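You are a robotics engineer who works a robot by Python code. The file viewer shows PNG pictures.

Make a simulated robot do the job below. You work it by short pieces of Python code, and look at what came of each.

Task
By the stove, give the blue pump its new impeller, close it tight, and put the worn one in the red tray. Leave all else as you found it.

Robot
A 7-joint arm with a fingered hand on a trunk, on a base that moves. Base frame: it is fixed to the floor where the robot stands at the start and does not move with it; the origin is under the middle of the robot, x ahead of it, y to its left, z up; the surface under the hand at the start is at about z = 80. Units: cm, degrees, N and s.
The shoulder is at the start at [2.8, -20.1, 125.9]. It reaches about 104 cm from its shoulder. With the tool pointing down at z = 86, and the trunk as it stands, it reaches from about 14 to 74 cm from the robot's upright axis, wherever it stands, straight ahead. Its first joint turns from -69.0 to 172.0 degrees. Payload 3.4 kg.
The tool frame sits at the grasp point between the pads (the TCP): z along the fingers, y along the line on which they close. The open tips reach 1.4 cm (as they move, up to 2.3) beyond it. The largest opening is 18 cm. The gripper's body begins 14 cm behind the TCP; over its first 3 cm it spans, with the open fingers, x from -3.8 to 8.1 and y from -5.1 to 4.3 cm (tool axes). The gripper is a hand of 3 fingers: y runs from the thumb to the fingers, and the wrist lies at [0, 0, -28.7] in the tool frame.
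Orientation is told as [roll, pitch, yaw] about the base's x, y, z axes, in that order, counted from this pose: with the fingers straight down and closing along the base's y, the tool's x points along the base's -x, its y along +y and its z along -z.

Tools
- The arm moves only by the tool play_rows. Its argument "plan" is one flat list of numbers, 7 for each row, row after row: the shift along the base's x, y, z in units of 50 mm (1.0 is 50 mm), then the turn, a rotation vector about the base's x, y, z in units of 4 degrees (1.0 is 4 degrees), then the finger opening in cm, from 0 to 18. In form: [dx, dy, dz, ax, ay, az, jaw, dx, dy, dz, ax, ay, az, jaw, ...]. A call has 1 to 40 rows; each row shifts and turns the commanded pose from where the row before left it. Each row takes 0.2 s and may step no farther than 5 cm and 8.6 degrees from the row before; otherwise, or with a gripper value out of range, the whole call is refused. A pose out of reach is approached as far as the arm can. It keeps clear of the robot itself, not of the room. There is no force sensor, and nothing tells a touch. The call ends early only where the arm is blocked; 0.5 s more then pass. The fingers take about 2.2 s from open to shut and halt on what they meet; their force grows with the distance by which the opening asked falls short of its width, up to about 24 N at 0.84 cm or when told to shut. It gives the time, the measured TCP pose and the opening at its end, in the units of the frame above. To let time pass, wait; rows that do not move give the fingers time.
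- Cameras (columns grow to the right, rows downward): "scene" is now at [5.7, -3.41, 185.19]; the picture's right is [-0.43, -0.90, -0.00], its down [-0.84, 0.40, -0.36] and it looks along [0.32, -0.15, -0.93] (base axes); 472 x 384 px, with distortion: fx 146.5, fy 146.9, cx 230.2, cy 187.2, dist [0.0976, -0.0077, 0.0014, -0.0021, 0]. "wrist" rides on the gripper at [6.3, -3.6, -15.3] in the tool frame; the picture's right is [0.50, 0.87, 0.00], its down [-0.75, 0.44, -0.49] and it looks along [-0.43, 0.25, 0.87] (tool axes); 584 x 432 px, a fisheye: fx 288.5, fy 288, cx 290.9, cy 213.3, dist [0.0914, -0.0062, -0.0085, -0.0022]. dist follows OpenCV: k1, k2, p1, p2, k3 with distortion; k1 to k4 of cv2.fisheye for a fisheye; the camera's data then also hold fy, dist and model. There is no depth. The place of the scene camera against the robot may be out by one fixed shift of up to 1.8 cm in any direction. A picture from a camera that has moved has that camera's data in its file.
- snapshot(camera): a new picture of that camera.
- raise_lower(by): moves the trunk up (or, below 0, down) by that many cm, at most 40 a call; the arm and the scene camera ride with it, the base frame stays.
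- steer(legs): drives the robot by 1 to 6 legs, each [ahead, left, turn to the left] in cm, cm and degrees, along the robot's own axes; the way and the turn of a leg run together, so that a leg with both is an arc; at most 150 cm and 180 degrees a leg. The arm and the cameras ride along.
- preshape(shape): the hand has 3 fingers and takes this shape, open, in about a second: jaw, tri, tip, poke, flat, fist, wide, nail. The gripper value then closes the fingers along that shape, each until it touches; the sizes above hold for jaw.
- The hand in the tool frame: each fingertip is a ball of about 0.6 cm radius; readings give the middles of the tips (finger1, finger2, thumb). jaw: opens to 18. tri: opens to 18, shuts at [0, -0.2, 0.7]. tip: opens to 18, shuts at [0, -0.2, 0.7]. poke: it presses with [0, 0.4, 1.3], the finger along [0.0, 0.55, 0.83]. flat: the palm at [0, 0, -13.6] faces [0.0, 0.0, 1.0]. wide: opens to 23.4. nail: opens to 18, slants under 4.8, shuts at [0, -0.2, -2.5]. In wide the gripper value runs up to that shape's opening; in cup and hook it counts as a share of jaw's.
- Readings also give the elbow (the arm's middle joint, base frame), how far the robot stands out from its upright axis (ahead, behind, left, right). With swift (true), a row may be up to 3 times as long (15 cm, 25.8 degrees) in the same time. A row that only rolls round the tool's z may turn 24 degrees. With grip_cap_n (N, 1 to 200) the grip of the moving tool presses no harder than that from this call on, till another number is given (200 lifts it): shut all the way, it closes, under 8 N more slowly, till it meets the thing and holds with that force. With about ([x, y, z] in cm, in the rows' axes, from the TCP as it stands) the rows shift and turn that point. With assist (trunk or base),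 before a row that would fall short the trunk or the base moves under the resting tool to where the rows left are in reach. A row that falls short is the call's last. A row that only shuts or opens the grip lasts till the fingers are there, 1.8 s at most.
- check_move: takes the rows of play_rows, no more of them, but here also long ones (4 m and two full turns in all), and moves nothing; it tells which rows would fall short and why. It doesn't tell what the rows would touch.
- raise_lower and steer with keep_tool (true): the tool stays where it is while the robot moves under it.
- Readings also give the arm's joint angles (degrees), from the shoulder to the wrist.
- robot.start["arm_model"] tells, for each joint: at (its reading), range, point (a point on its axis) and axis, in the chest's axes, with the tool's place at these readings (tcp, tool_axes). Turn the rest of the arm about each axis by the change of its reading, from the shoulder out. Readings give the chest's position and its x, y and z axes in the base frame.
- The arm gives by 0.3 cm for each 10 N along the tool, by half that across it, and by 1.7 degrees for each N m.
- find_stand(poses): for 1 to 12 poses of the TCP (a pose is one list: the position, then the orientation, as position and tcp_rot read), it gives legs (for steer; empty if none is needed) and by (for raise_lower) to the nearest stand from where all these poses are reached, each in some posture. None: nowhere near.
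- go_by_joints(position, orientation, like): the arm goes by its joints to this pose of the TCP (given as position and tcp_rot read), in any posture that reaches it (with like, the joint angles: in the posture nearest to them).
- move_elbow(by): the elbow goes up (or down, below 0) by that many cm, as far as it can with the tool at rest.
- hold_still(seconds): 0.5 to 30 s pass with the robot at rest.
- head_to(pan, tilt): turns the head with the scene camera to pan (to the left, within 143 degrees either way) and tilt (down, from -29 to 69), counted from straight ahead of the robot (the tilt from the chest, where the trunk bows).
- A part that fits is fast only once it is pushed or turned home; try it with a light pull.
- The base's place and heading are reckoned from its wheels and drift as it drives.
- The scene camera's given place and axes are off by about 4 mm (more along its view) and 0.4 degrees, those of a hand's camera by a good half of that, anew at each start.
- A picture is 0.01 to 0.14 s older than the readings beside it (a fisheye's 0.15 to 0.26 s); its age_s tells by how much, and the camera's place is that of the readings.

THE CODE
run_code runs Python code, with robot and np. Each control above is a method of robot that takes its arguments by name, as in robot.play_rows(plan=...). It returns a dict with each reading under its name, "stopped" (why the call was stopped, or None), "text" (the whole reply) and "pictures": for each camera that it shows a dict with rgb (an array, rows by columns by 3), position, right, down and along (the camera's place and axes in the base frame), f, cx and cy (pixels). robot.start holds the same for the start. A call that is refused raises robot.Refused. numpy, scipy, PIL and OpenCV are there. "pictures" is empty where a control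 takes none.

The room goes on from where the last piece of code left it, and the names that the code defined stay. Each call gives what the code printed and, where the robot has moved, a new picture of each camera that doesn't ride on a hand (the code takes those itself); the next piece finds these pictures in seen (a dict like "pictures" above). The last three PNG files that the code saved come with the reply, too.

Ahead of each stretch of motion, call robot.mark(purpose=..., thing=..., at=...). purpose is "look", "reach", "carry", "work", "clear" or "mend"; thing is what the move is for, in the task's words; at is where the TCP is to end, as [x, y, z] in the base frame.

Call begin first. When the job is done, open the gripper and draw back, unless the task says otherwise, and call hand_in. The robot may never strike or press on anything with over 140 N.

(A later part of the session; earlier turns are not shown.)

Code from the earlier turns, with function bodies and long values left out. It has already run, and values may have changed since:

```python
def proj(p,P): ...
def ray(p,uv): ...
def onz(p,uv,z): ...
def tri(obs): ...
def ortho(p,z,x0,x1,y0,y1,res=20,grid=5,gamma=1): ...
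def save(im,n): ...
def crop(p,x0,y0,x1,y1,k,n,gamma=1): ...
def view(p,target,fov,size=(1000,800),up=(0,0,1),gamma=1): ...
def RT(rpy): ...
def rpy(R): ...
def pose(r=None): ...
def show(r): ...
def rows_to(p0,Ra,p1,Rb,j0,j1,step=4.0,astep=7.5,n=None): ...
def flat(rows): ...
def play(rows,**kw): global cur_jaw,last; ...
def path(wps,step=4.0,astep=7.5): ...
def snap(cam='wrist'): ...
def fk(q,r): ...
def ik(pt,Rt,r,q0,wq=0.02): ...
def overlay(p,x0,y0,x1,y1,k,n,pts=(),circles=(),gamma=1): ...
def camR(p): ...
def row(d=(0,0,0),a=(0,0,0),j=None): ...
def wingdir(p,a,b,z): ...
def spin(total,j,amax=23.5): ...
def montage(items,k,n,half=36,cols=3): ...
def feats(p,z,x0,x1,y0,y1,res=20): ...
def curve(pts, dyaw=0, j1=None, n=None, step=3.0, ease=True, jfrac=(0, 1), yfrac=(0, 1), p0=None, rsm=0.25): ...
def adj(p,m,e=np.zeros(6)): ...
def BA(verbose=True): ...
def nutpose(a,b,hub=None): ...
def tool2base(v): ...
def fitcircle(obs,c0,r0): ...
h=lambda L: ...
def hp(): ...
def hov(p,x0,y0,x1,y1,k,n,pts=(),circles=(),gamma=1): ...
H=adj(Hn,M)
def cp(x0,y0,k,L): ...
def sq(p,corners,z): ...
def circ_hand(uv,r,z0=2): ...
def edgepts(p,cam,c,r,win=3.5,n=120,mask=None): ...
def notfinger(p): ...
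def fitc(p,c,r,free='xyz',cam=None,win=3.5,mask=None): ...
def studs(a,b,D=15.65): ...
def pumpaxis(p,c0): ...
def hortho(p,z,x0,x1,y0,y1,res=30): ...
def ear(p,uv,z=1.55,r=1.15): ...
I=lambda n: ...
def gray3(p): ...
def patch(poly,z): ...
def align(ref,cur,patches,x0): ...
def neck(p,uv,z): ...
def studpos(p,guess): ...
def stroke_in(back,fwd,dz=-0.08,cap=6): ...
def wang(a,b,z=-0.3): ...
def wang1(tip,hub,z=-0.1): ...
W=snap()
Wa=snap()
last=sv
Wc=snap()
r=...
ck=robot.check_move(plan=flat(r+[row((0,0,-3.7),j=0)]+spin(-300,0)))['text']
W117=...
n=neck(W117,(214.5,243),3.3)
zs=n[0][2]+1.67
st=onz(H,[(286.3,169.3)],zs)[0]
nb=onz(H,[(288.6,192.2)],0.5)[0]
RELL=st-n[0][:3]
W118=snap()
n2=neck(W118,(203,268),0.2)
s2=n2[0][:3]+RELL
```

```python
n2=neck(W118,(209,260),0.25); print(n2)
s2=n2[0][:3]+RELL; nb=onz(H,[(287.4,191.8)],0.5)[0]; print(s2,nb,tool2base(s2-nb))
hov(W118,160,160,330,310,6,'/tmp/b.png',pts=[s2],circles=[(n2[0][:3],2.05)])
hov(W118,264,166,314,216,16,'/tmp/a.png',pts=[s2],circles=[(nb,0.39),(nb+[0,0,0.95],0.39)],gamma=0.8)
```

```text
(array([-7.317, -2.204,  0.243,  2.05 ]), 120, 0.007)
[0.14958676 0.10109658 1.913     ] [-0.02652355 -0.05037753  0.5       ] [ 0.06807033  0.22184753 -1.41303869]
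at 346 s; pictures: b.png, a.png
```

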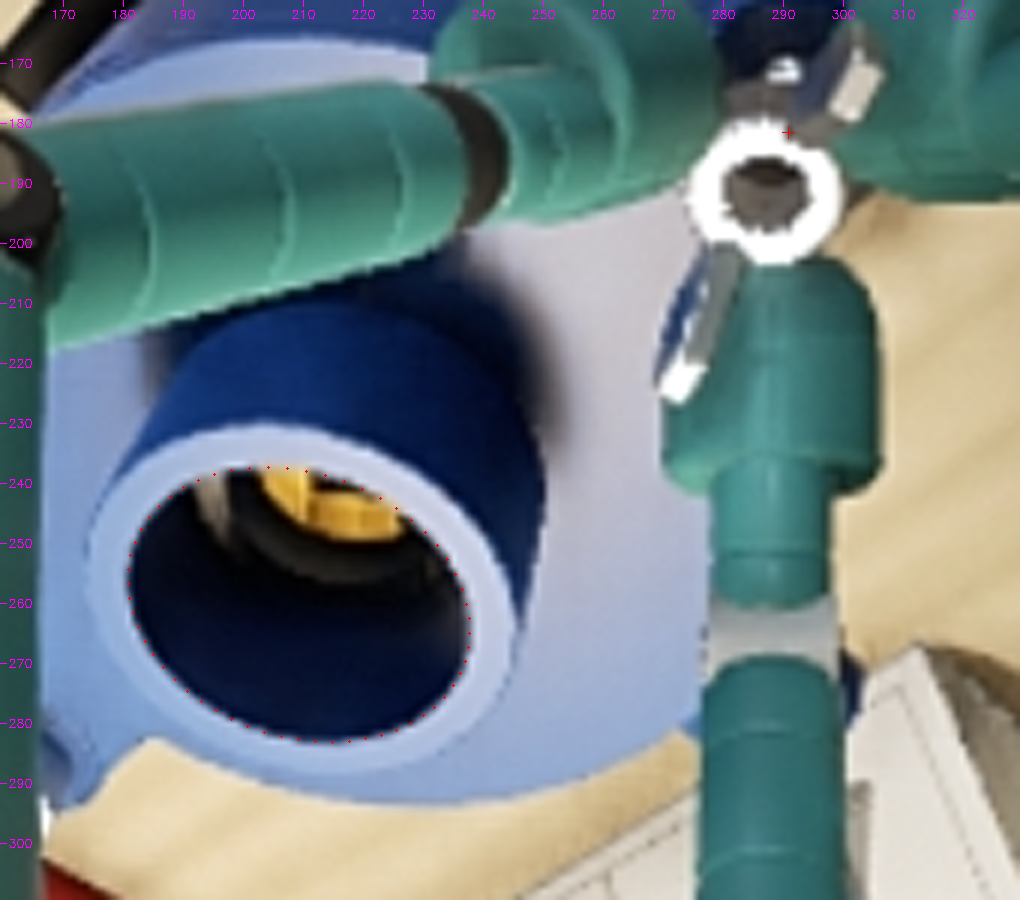

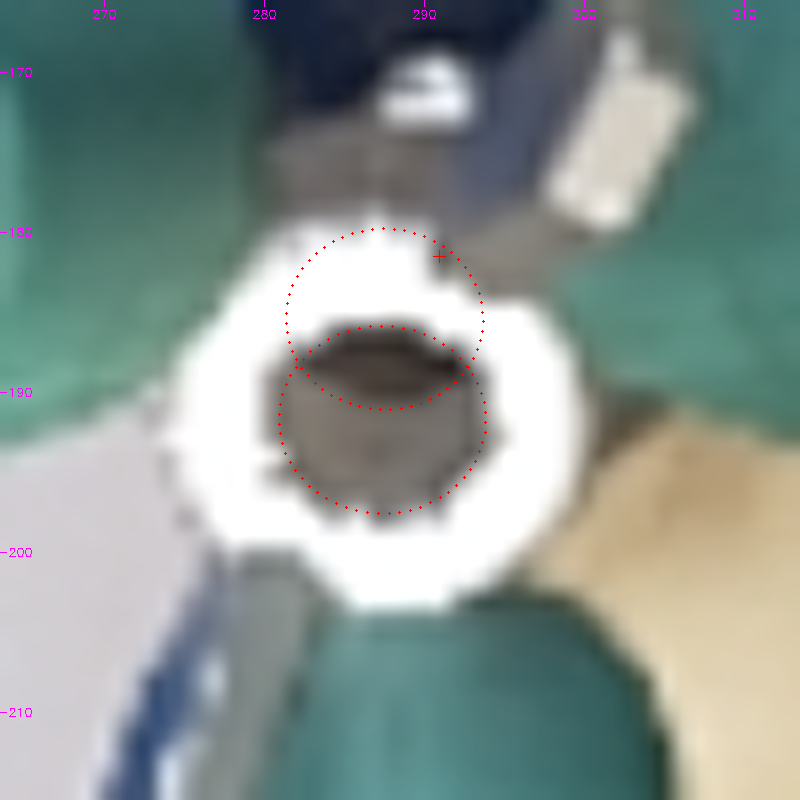

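```python
play([row((0.07,0.21,-0.15),j=0),row(j=0),row(j=0)])
W119=snap()
n3=neck(W119,(207,261),0.1); print(n3)
s3=n3[0][:3]+RELL; print(s3,nb,tool2base(s3-nb))
hov(W119,264,166,314,216,16,'/tmp/a.png',pts=[s3],circles=[(nb,0.39),(nb+[0,0,0.95],0.39)],gamma=0.8)
```

```text
t 347.0 pos [51.18, 17.6, 96.95] rot [0.0, -0.1, -65.5] w 1.41 stop None
 q [79.6, 22.0, -89.4, 81.2, -99.6, 85.3, -144.9] elbow [35.94, -14.21, 129.54] tips [[1.02, 0.65, 0.62], [-1.08, 0.72, 0.69], [0.0, -1.28, 0.67]]
(array([-5.871, -2.487, -1.577,  2.05 ]), 63, 0.024)
[ 1.59558676 -0.18190342  0.093     ] [-0.02652355 -0.05037753  0.5       ] [-0.79265519  1.4221588   0.40416826]
at 347 s; pictures: scene, a.png
```

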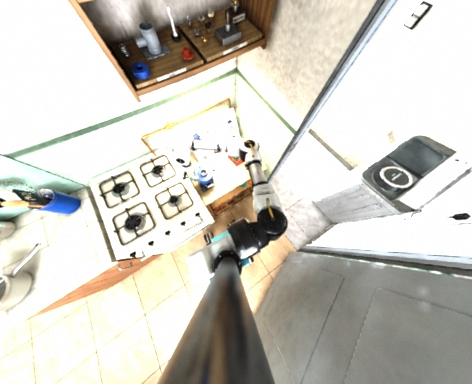

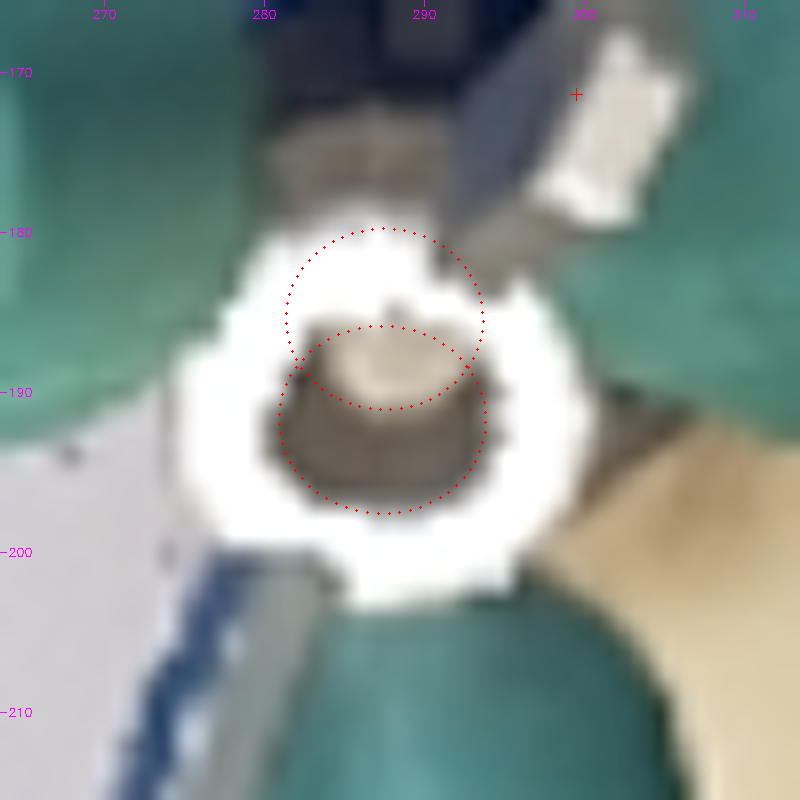

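```python
best=None
for du in (-3,0,3):
  for dv in (-3,0,3,6):
    try: f=neck(W119,(207+du,262+dv),-0.15)
    except Exception as e: continue
    if best is None or (f[1],-f[2])>(best[1],-best[2]): best=f
n3=best; print(n3)
s3=n3[0][:3]+RELL; print(s3,nb,tool2base(s3-nb))
hov(W119,160,160,330,310,6,'/tmp/b.png',pts=[s3],circles=[(n3[0][:3],2.05),(s3,0.3)])
```

```text
(array([-7.592, -2.239, -0.019,  2.05 ]), 120, 0.006)
[-0.12541324  0.06609658  1.651     ] [-0.02652355 -0.05037753  0.5       ] [ 0.14782883 -0.04351262 -1.15082565]
at 347 s; pictures: b.png
```

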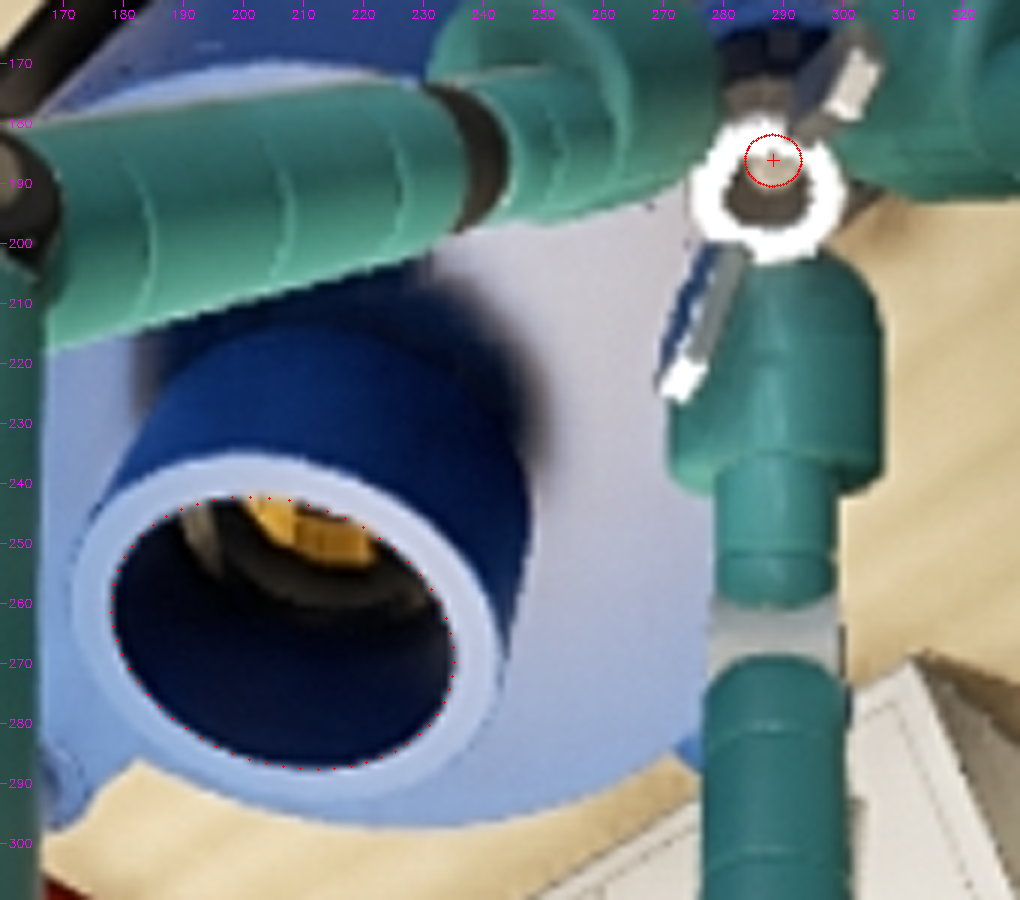

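```python
play([row((0.13,-0.03,-0.05),j=0),row((0,0,-0.25),j=0),row((0,0,-0.25),j=0),row(j=0),row(j=0)])
W120=snap()
def neck2(p,uv,z):
    best=None
    for du in (-4,0,4):
      for dv in (-4,0,4):
        try: f=neck(p,(uv[0]+du,uv[1]+dv),z)
        except Exception as e: continue
        if best is None or (f[1],-f[2])>(best[1],-best[2]): best=f
    return best
n4=neck2(W120,(205,269),-0.5); print(n4)
s4=n4[0][:3]+RELL; print(s4,nb,tool2base(s4-nb))
montage([(W119,(289,191)),(W120,(289,191))],9,'/tmp/a.png',half=40,cols=2)
```

```text
t 348.1 pos [51.35, 17.58, 96.64] rot [0.0, 0.0, -65.5] w 1.44 stop None
 q [79.3, 22.0, -89.5, 80.6, -99.7, 84.9, -145.4] elbow [36.29, -14.12, 129.1] tips [[1.05, 0.52, 0.68], [-1.16, 0.58, 0.6], [0.0, -1.28, 0.67]]
(array([-7.518, -2.381, -0.496,  2.05 ]), 120, 0.007)
[-0.05141324 -0.07590342  1.174     ] [-0.02652355 -0.05037753  0.5       ] [-0.01290598 -0.03323407 -0.674     ]
at 348 s; pictures: scene, a.png
```

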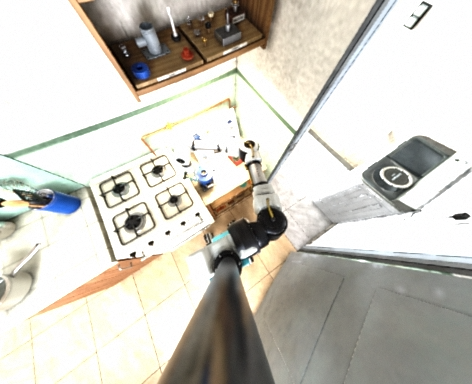

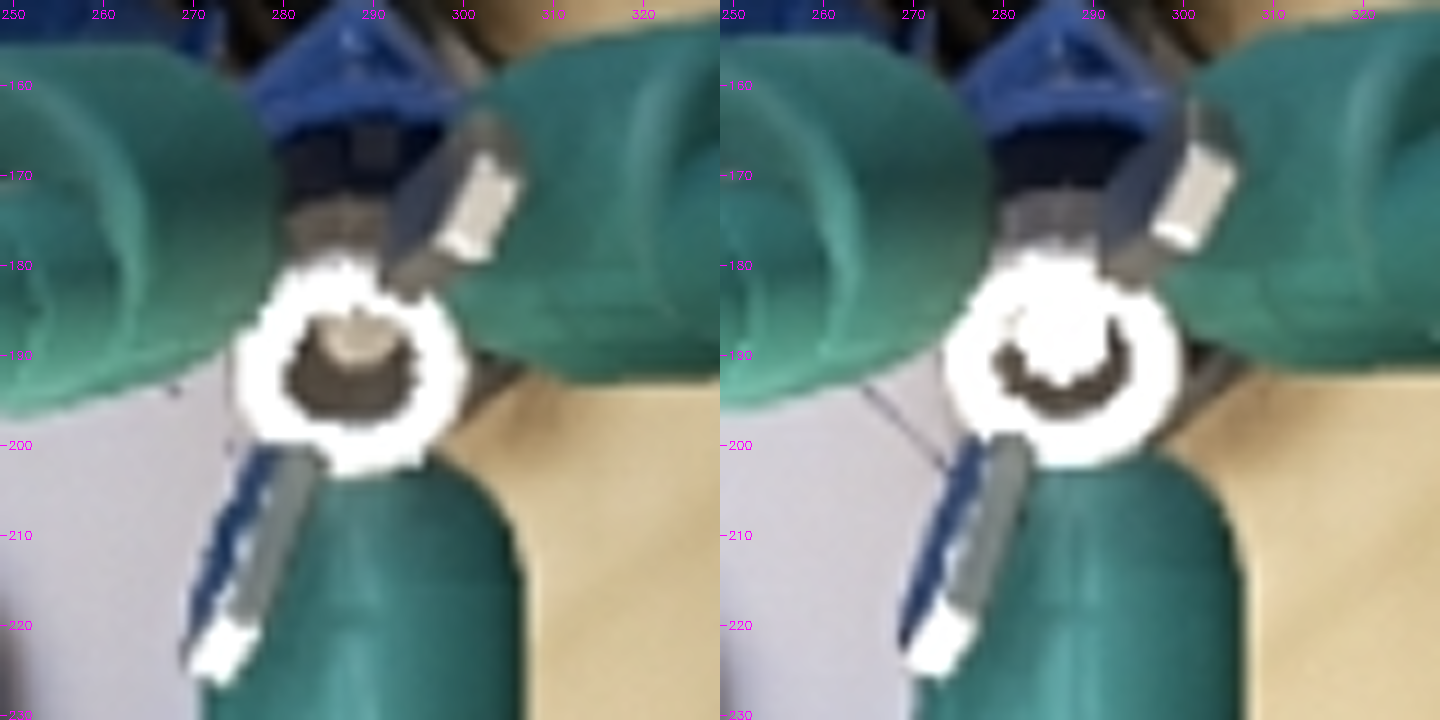

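```python
robot.mark(purpose="work",thing="left wing nut of the pump",at=[51.3,17.55,96.5])
play([row((0,0,-0.1),(0,0,-6),j=0)]+spin(-299,0)+[row(j=0)])
W121=snap()
montage([(W120,(289,191)),(W121,(289,191))],9,'/tmp/a.png',half=40,cols=2)
save(W121['rgb'],'/tmp/b.png')
```

```text
t 351.7 pos [51.33, 17.45, 96.49] rot [0.5, 0.2, -9.8] w 1.36 stop None
 q [65.5, 20.4, -68.4, 81.4, -114.8, 97.8, 154.8] elbow [33.62, -13.4, 121.69] tips [[1.26, 0.62, 0.62], [-1.02, 0.7, 0.55], [0.07, -1.19, 0.7]]
at 352 s; pictures: scene, a.png, b.png
```

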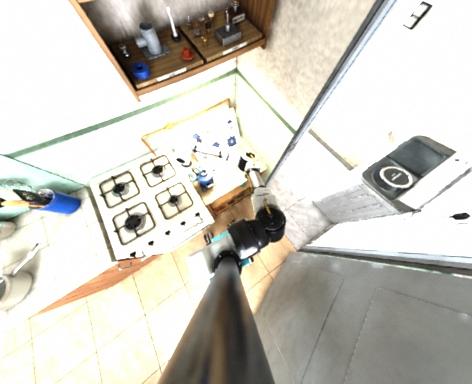

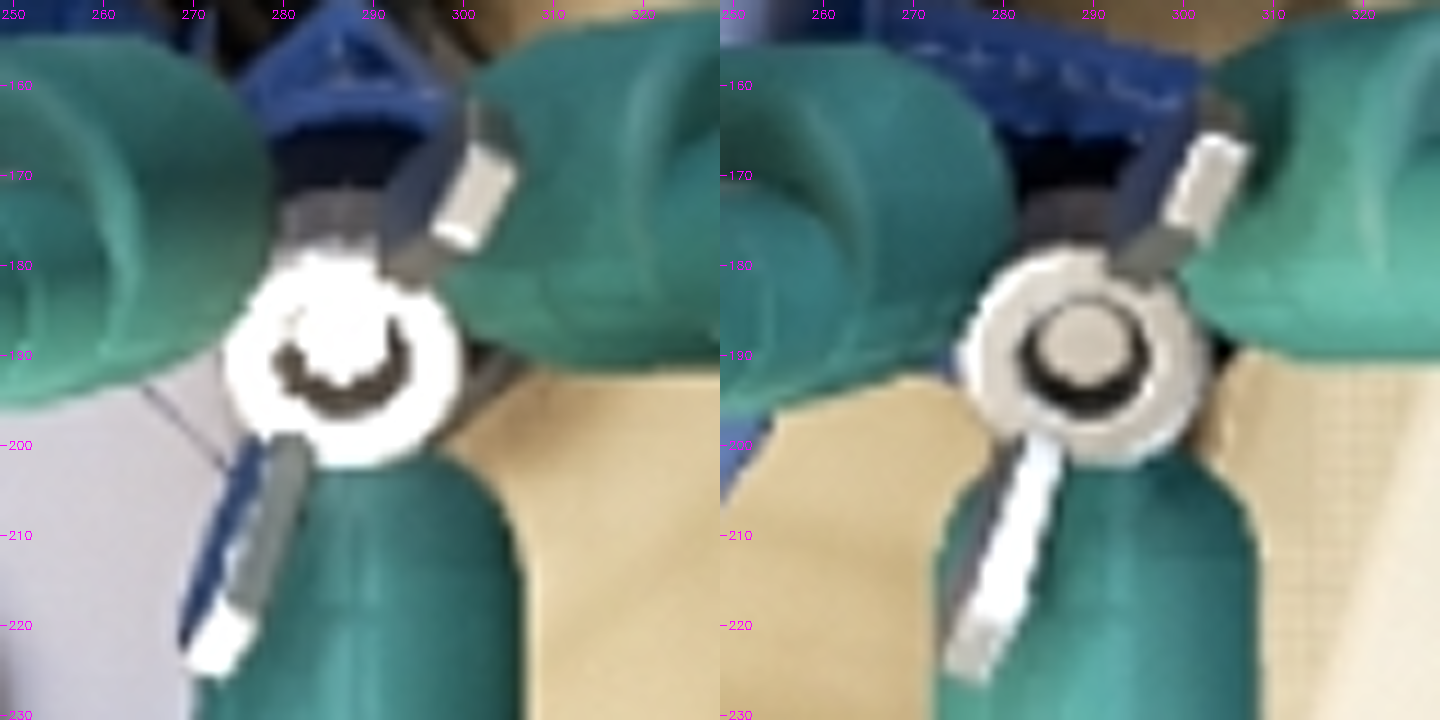

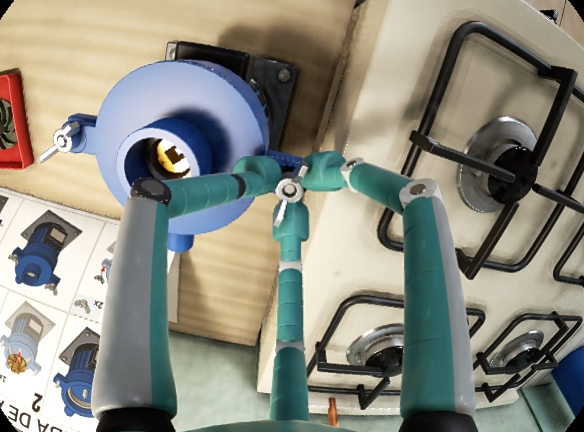

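```python
print(wang((303,170.5),(276.5,223),-0.4))
for P_,uv in ((W,(381,256)),(Wa,(205,255)),(W121,(163,160))):
    try: print(neck2(P_,uv,-0.6))
    except Exception as e: print(e)
save(Wa['rgb'],'/tmp/a.png')
```

```text
(np.float64(174.3), np.float64(175.9))
(array([-0.046,  7.206, -1.594,  2.05 ]), 52, 0.022)
(array([-5.623, -2.261, -0.982,  2.05 ]), 35, 0.028)
(array([-1.746, -7.502, -0.341,  2.05 ]), 45, 0.02)
at 352 s; pictures: a.png
```

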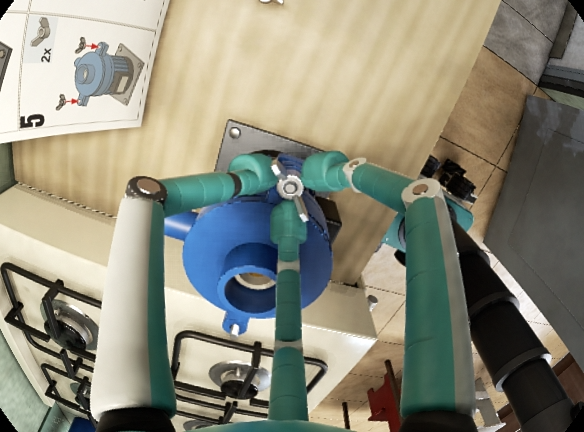

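```python
print(nutpose((260.3,200),(320.5,190.3),(290,188)))
print(nutpose((275,169),(303,217),(289.5,187.5)))
print(nutpose((303,170.5),(276.5,223),(289,190.2)))
best=None
for z in (-1,-0.6,-0.2):
  for uv in ((376,266),(380,262),(384,266)):
    f=neck2(W,uv,z)
    if best is None or (f[1],-f[2])>(best[1],-best[2]): best=f
print(best)
hov(W,320,190,440,310,7,'/tmp/a.png',circles=[(best[0][:3],2.05)],gamma=0.6)
```

```text
{'wingz': np.float64(-0.21), 'c': array([0.16, 0.03]), 'ang': np.float64(49.7), 'hub': array([0.16, 0.02, 0.79])}
{'wingz': np.float64(0.12), 'c': array([0.07, 0.05]), 'ang': np.float64(122.2), 'hub': array([0.04, 0.05, 1.12])}
{'wingz': np.float64(-0.99), 'c': array([ 0.3 , -0.11]), 'ang': np.float64(174.3), 'hub': array([ 0.31, -0.13,  0.01])}
(array([-0.957,  7.99 , -0.708,  2.05 ]), 118, 0.007)
at 352 s; pictures: a.png
```

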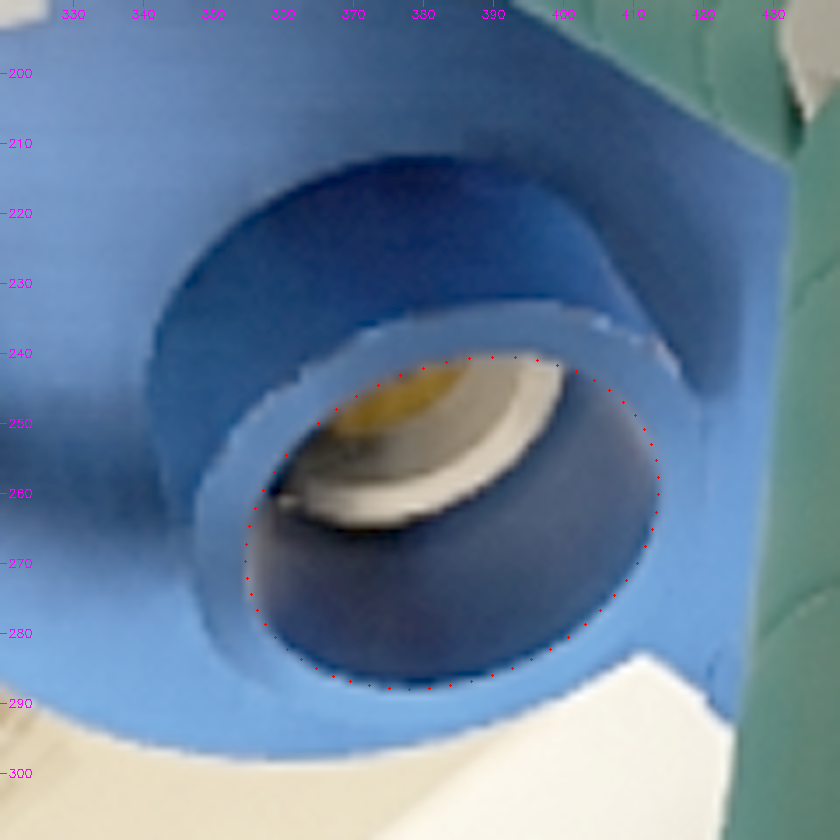

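```python
def stroke2(back,fwd,j=1.7,d=(0,0,0)):
    play([row(j=4.8)]+spin(back,4.8)+[row(d,j=j)]+spin(-fwd,j)+[row(j=j)],grip_cap_n=8)
    return snap()
W122=stroke2(305,295)
montage([(W121,(289,191)),(W122,(289,191))],9,'/tmp/a.png',half=40,cols=2)
```

```text
t 360.8 pos [51.44, 17.42, 96.41] rot [0.5, 0.2, 0.0] w 1.89 stop None
 q [66.7, 20.8, -70.2, 81.4, -113.2, 96.6, 145.5] elbow [34.0, -13.72, 122.32] tips [[1.26, 0.62, 0.62], [-0.96, 0.61, 0.59], [0.06, -1.38, 0.58]]
at 361 s; pictures: scene, a.png
```

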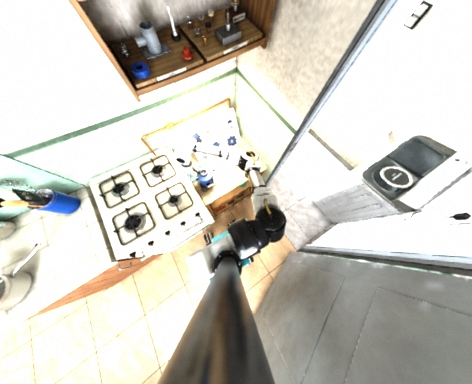

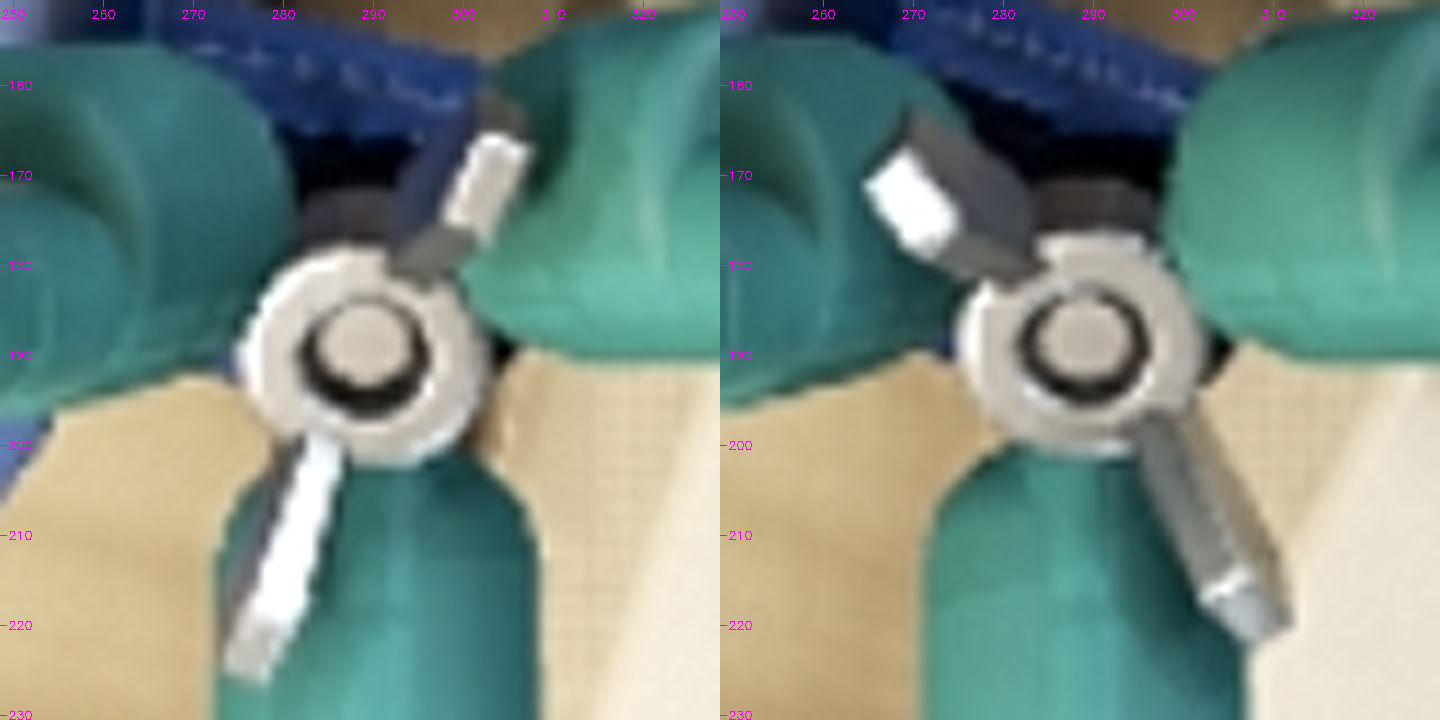

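```python
t,b=wang((269.5,172.5),(307.3,218.5),-0.3); print(t,b)
back=300+((0-t)%60) ; print(back)
W123=stroke2(min(back,306),312,d=(-0.05,0,0))
montage([(W122,(289,191)),(W123,(289,191))],9,'/tmp/a.png',half=40,cols=2)
```

```text
113.5 66.5
306.5
t 369.6 pos [51.28, 17.33, 96.4] rot [0.3, 0.3, -6.4] w 2.01 stop None
 q [66.3, 20.6, -69.7, 81.3, -113.8, 97.2, 151.8] elbow [33.86, -13.44, 122.11] tips [[1.17, 0.63, 0.59], [-1.02, 0.55, 0.5], [0.06, -1.24, 0.6]]
at 370 s; pictures: scene, a.png
```

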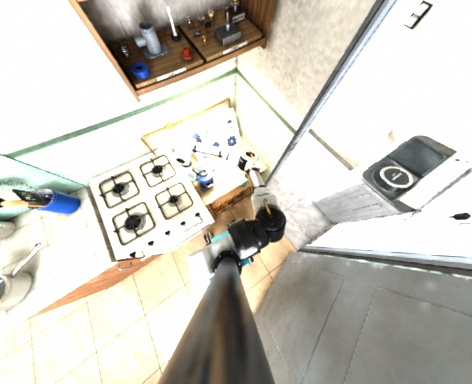

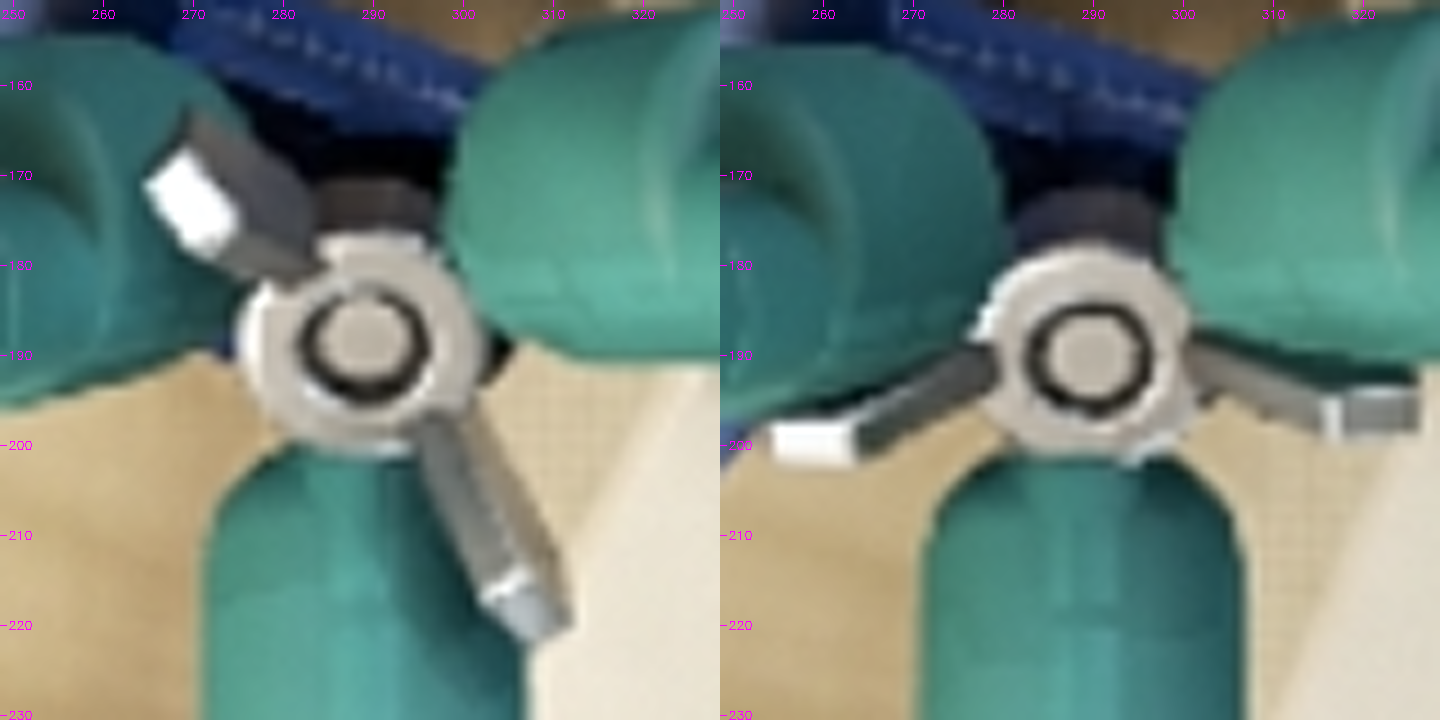

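```python
from scipy.optimize import least_squares
from scipy.ndimage import gaussian_filter
def ringfit(p,u,v):
    g=p['rgb'].astype(float).mean(2); R=9
    u0,v0=int(round(u)),int(round(v)); G=g[v0-R:v0+R+1,u0-R:u0+R+1]
    yy,xx=np.mgrid[v0-R:v0+R+1,u0-R:u0+R+1]; m=((xx-u)**2+((yy-v)/0.9)**2)<8.3**2
    def mod(x):
        bu,bv,su,sv,rb,rs,a,b,c,s=x
        sg=lambda d:1/(1+np.exp(-d/s))
        B=sg(rb-np.hypot(xx-bu,(yy-bv)/0.91)); S_=sg(rs-np.hypot(xx-su,(yy-sv)/0.91))
        return (a*(1-B)+c*B)*(1-S_)+b*S_
    r=least_squares(lambda x:(mod(x)-G)[m],[u,v,u,v,7,5,200,200,50,0.4],loss='soft_l1',f_scale=10)
    return r.x.round(2)
for nm,P_,uv in (('121',W121,(289,190)),('122',W122,(289,189)),('123',W123,(289.5,190.3)),('R W',W,(290,188)),('R Wa',Wa,(289.7,187.5)),('R Wc',Wc,(294.7,180))):
    x=ringfit(P_,*uv); print(nm,x,'dv',round(x[3]-x[1],2))
print(wang((259,199.8),(321,196),-0.3))
montage([(W123,(289,190)),(W,(290,188)),(Wa,(290,188))],14,'/tmp/a.png',half=16,cols=3)
```

```text
121 [289.06 190.29 289.   188.53   7.18   5.13 209.23 198.89  26.83   0.42] dv -1.76
122 [289.03 189.   289.01 187.99   7.21   5.11 195.26 183.32  28.98   0.43] dv -1.01
123 [289.62 190.42 289.75 190.05   7.1    5.06 179.09 180.34  32.72   0.36] dv -0.37
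code148:9: RuntimeWarning: overflow encountered in exp
  sg=lambda d:1/(1+np.exp(-d/s))
R W [2.9066e+02 1.8779e+02 2.9052e+02 1.8851e+02 7.5500e+00 4.9000e+00
 2.4678e+02 2.4592e+02 1.2386e+02 2.7000e-01] dv 0.72
R Wa [290.26 187.22 289.69 187.94   7.21   4.68 213.98 200.79  98.6    0.32] dv 0.72
R Wc [295.19 179.41 294.74 180.83   7.56   4.85 177.19 174.25  81.35   0.33] dv 1.42
(np.float64(56.0), np.float64(117.6))
at 370 s; pictures: a.png
```

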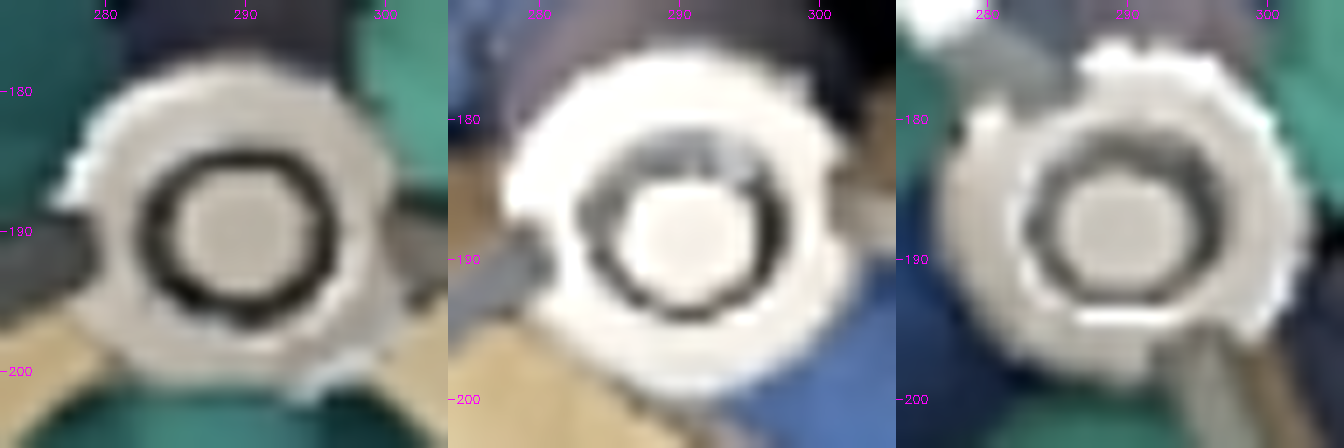

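```python
W124=stroke2(304,302)
montage([(W123,(289,191)),(W124,(289,191))],9,'/tmp/a.png',half=40,cols=2)
x=ringfit(W124,289.5,190); print(x,round(x[3]-x[1],2))
```

```text
t 378.4 pos [51.28, 17.6, 96.45] rot [0.1, 0.3, -4.3] w 1.89 stop None
 q [67.0, 20.6, -70.5, 81.3, -113.0, 96.8, 150.0] elbow [34.14, -13.64, 122.36] tips [[1.19, 0.52, 0.58], [-0.89, 0.45, 0.56], [0.06, -1.4, 0.59]]
[288.29 187.22 293.16 167.39  18.13  20.61 118.48 169.16  40.3   -0.  ] -19.83
at 378 s; pictures: scene, a.png
```

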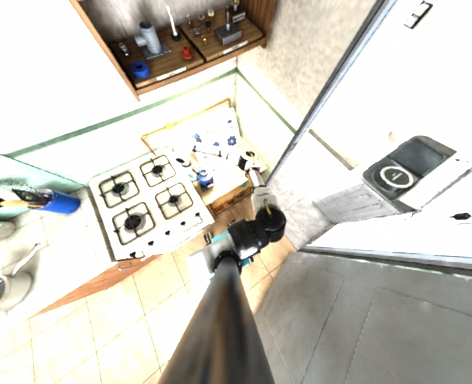

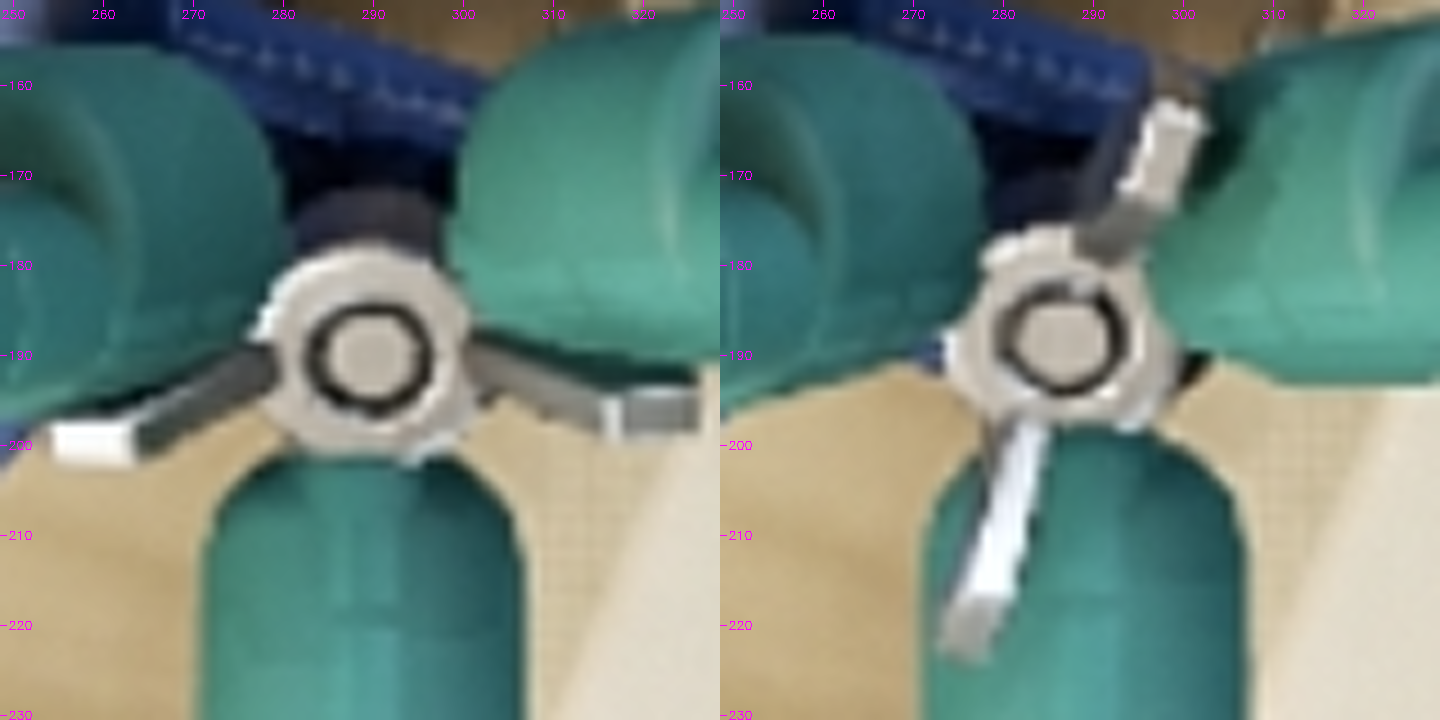

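```python
print(wang((298,167),(276,220),-0.2)); print(ringfit(W124,286.5,188.3))
W125=stroke2(308,185,j=1.6)
montage([(W124,(289,191)),(W125,(289,191))],9,'/tmp/a.png',half=40,cols=2)
```

```text
(np.float64(170.7), np.float64(5.0))
[286.77 188.11 286.65 188.38   7.12   5.01 184.23 183.78  55.93   0.35]
t 386.7 pos [51.15, 17.49, 96.29] rot [0.0, 0.0, 118.8] w 1.9 stop None
 q [74.3, 22.0, -82.0, 81.3, -105.1, 89.6, 29.7] elbow [35.29, -13.99, 126.41] tips [[1.09, 0.64, 0.62], [-1.03, 0.59, 0.61], [0.03, -1.34, 0.6]]
at 387 s; pictures: scene, a.png
```

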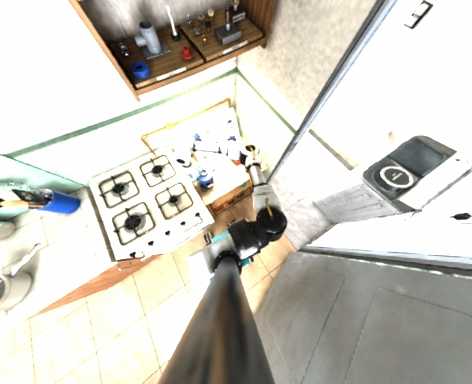

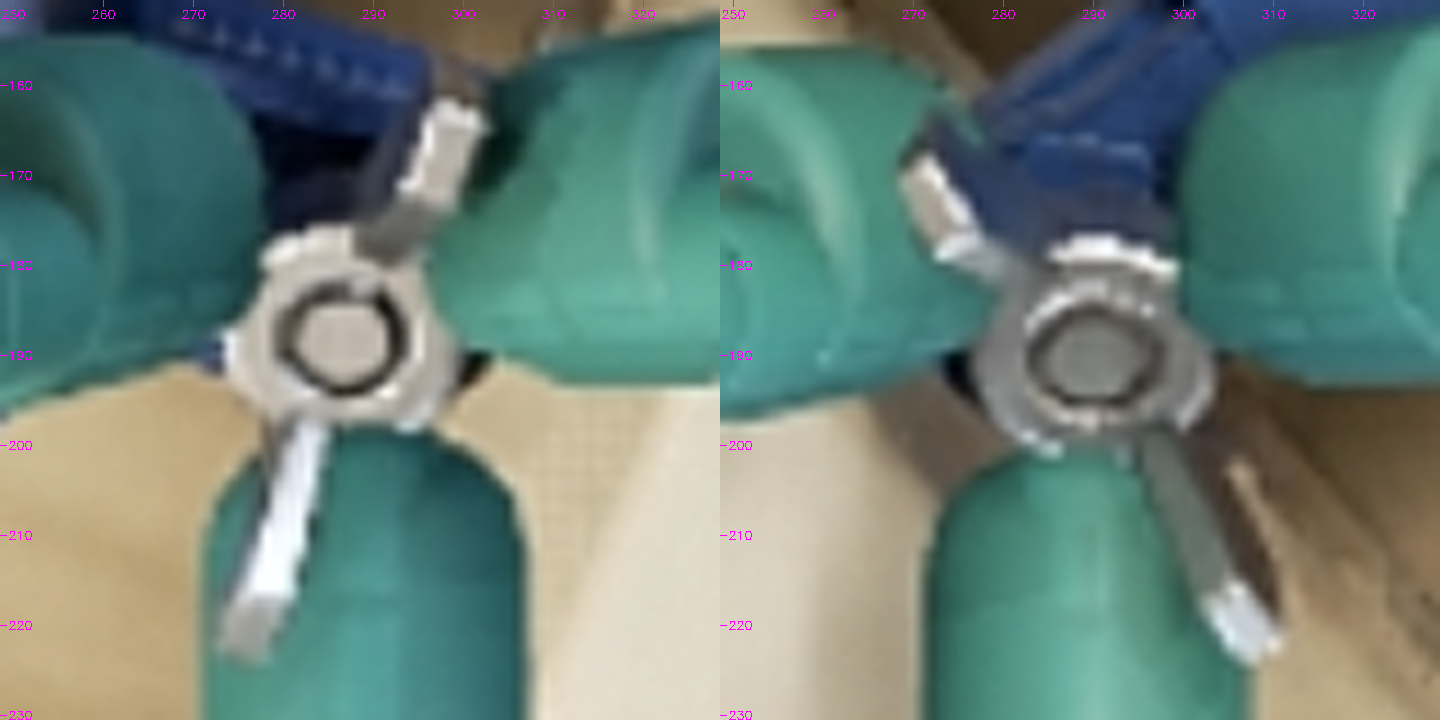

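```python
print(wang((272.3,173),(306.7,220),-0.2))
play([row((0,0,0.05),(0,0,-8),j=1.6),row((0,0,0.05),(0,0,-8),j=1.6)]+[row(a=(0,0,-12),j=1.6) for _ in range(4)]+[row(a=(0,0,-6),j=1.6),row(j=1.6)],grip_cap_n=24)
W126=snap()
montage([(W125,(289,191)),(W126,(289,191))],9,'/tmp/a.png',half=40,cols=2)
```

```text
(np.float64(116.6), np.float64(2.2))
t 388.9 pos [51.34, 17.55, 96.39] rot [0.3, -0.1, 48.8] w 1.89 stop None
 q [69.8, 21.4, -75.2, 81.2, -109.7, 93.6, 97.9] elbow [34.59, -13.93, 124.15] tips [[1.23, 0.77, 0.67], [-1.03, 0.59, 0.61], [0.03, -1.34, 0.6]]
at 389 s; pictures: scene, a.png
```

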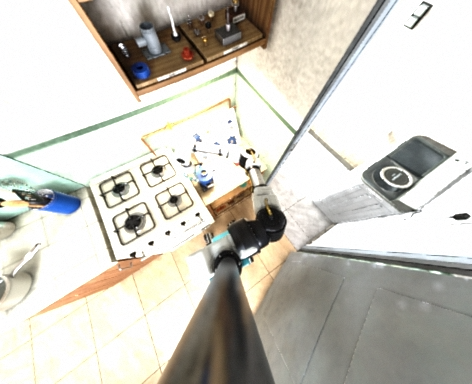

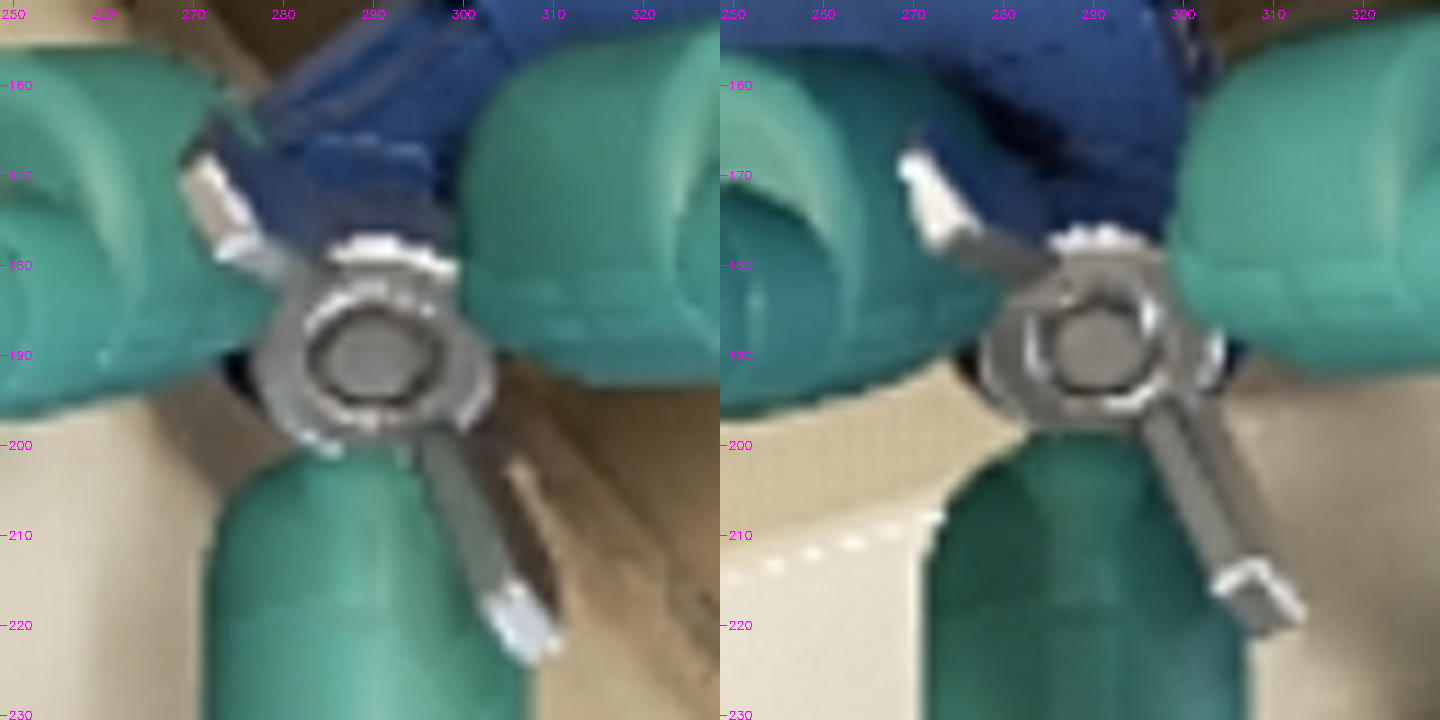

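```python
print(wang((272,172.5),(308.3,217.3),-0.2))
play([row(a=(0,0,-9),j=1.6) for _ in range(6)]+[row(j=1.6),row(j=1.6)])
W127=snap()
montage([(W126,(289,191)),(W127,(289,191))],9,'/tmp/a.png',half=40,cols=2)
```

```text
(np.float64(113.8), np.float64(115.0))
t 390.7 pos [51.57, 17.43, 96.38] rot [0.4, 0.0, -5.1] w 1.8 stop None
 q [66.6, 20.8, -70.0, 81.5, -113.6, 96.7, 150.5] elbow [34.0, -13.9, 122.51] tips [[1.45, 0.57, 0.68], [-0.79, 0.59, 0.45], [0.03, -1.34, 0.6]]
at 391 s; pictures: scene, a.png
```

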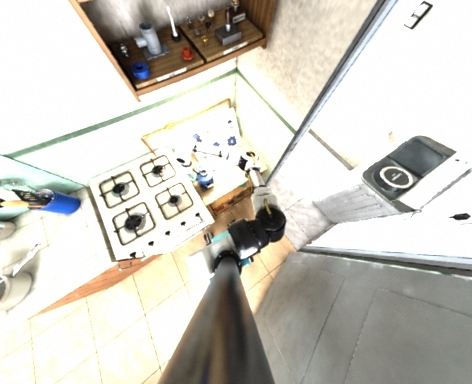

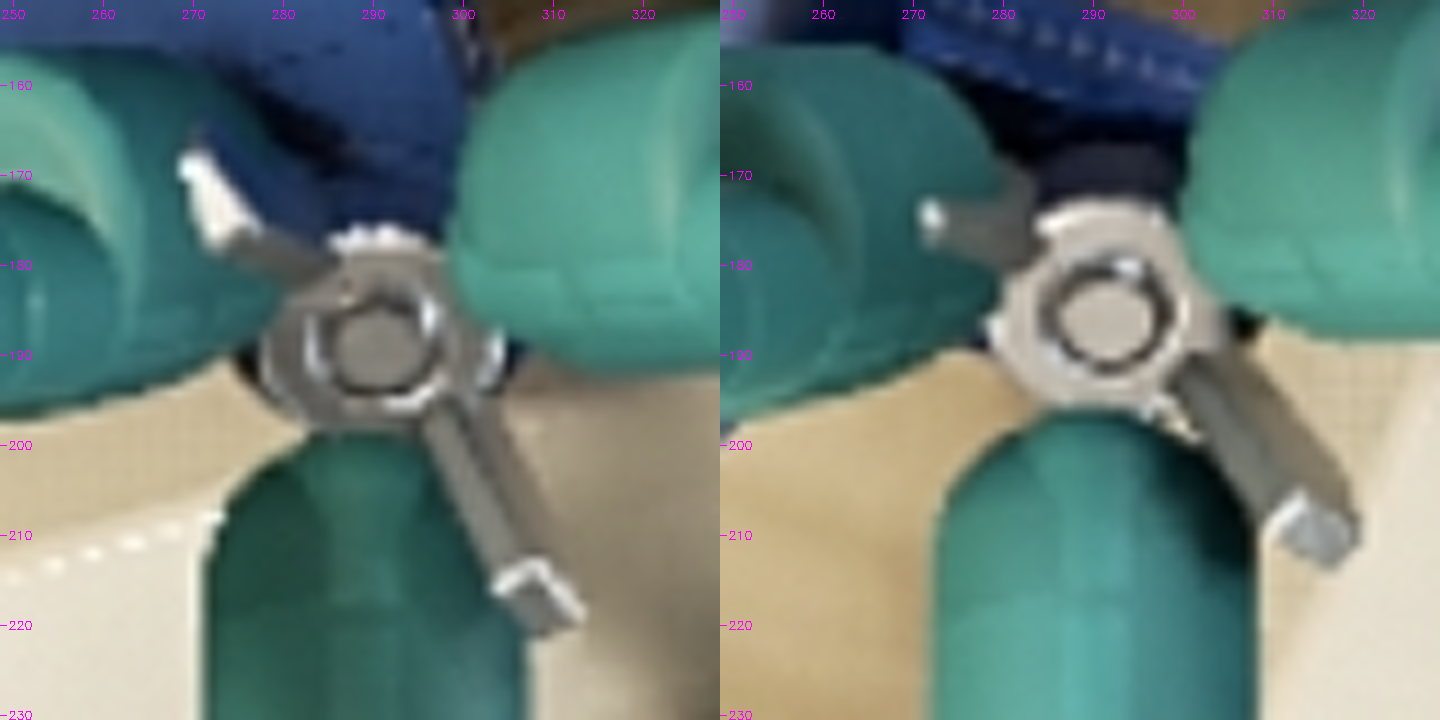

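```python
t,b=wang1((314.5,209.3),(291.6,185.3)); print(t,b)
back=180+(121-t)
play([row(a=(0,0,12),j=2.6),row(j=4.8)]+spin(back-12,4.8)+[row((0,0,0.05),j=1.55),row(j=1.55)],grip_cap_n=24)
W128=snap(); l128=last
play([row(a=(0,0,-7),j=1.55) for _ in range(8)]+[row(j=1.55),row(j=1.55)])
W129=snap(); l129=last
montage([(W128,(289,191)),(W129,(289,191))],9,'/tmp/a.png',half=40,cols=2)
```

```text
99.4 75.5
t 395.1 pos [51.2, 17.47, 96.52] rot [0.3, -0.1, -163.5] w 1.94 stop None
 q [77.0, 21.8, -86.1, 80.7, -102.2, 87.2, -47.5] elbow [35.46, -14.3, 128.17] tips [[1.0, 0.64, 0.47], [-1.13, 0.59, 0.59], [0.03, -1.21, 0.57]]
t 397.8 pos [50.96, 17.89, 96.56] rot [0.4, -0.5, 141.4] w 1.84 stop None
 q [74.8, 21.8, -82.8, 80.8, -103.9, 89.3, 7.0] elbow [35.58, -14.0, 126.78] tips [[1.74, 0.33, 0.56], [-0.59, 0.66, 0.47], [0.05, -1.1, 0.66]]
at 398 s; pictures: scene, a.png
```

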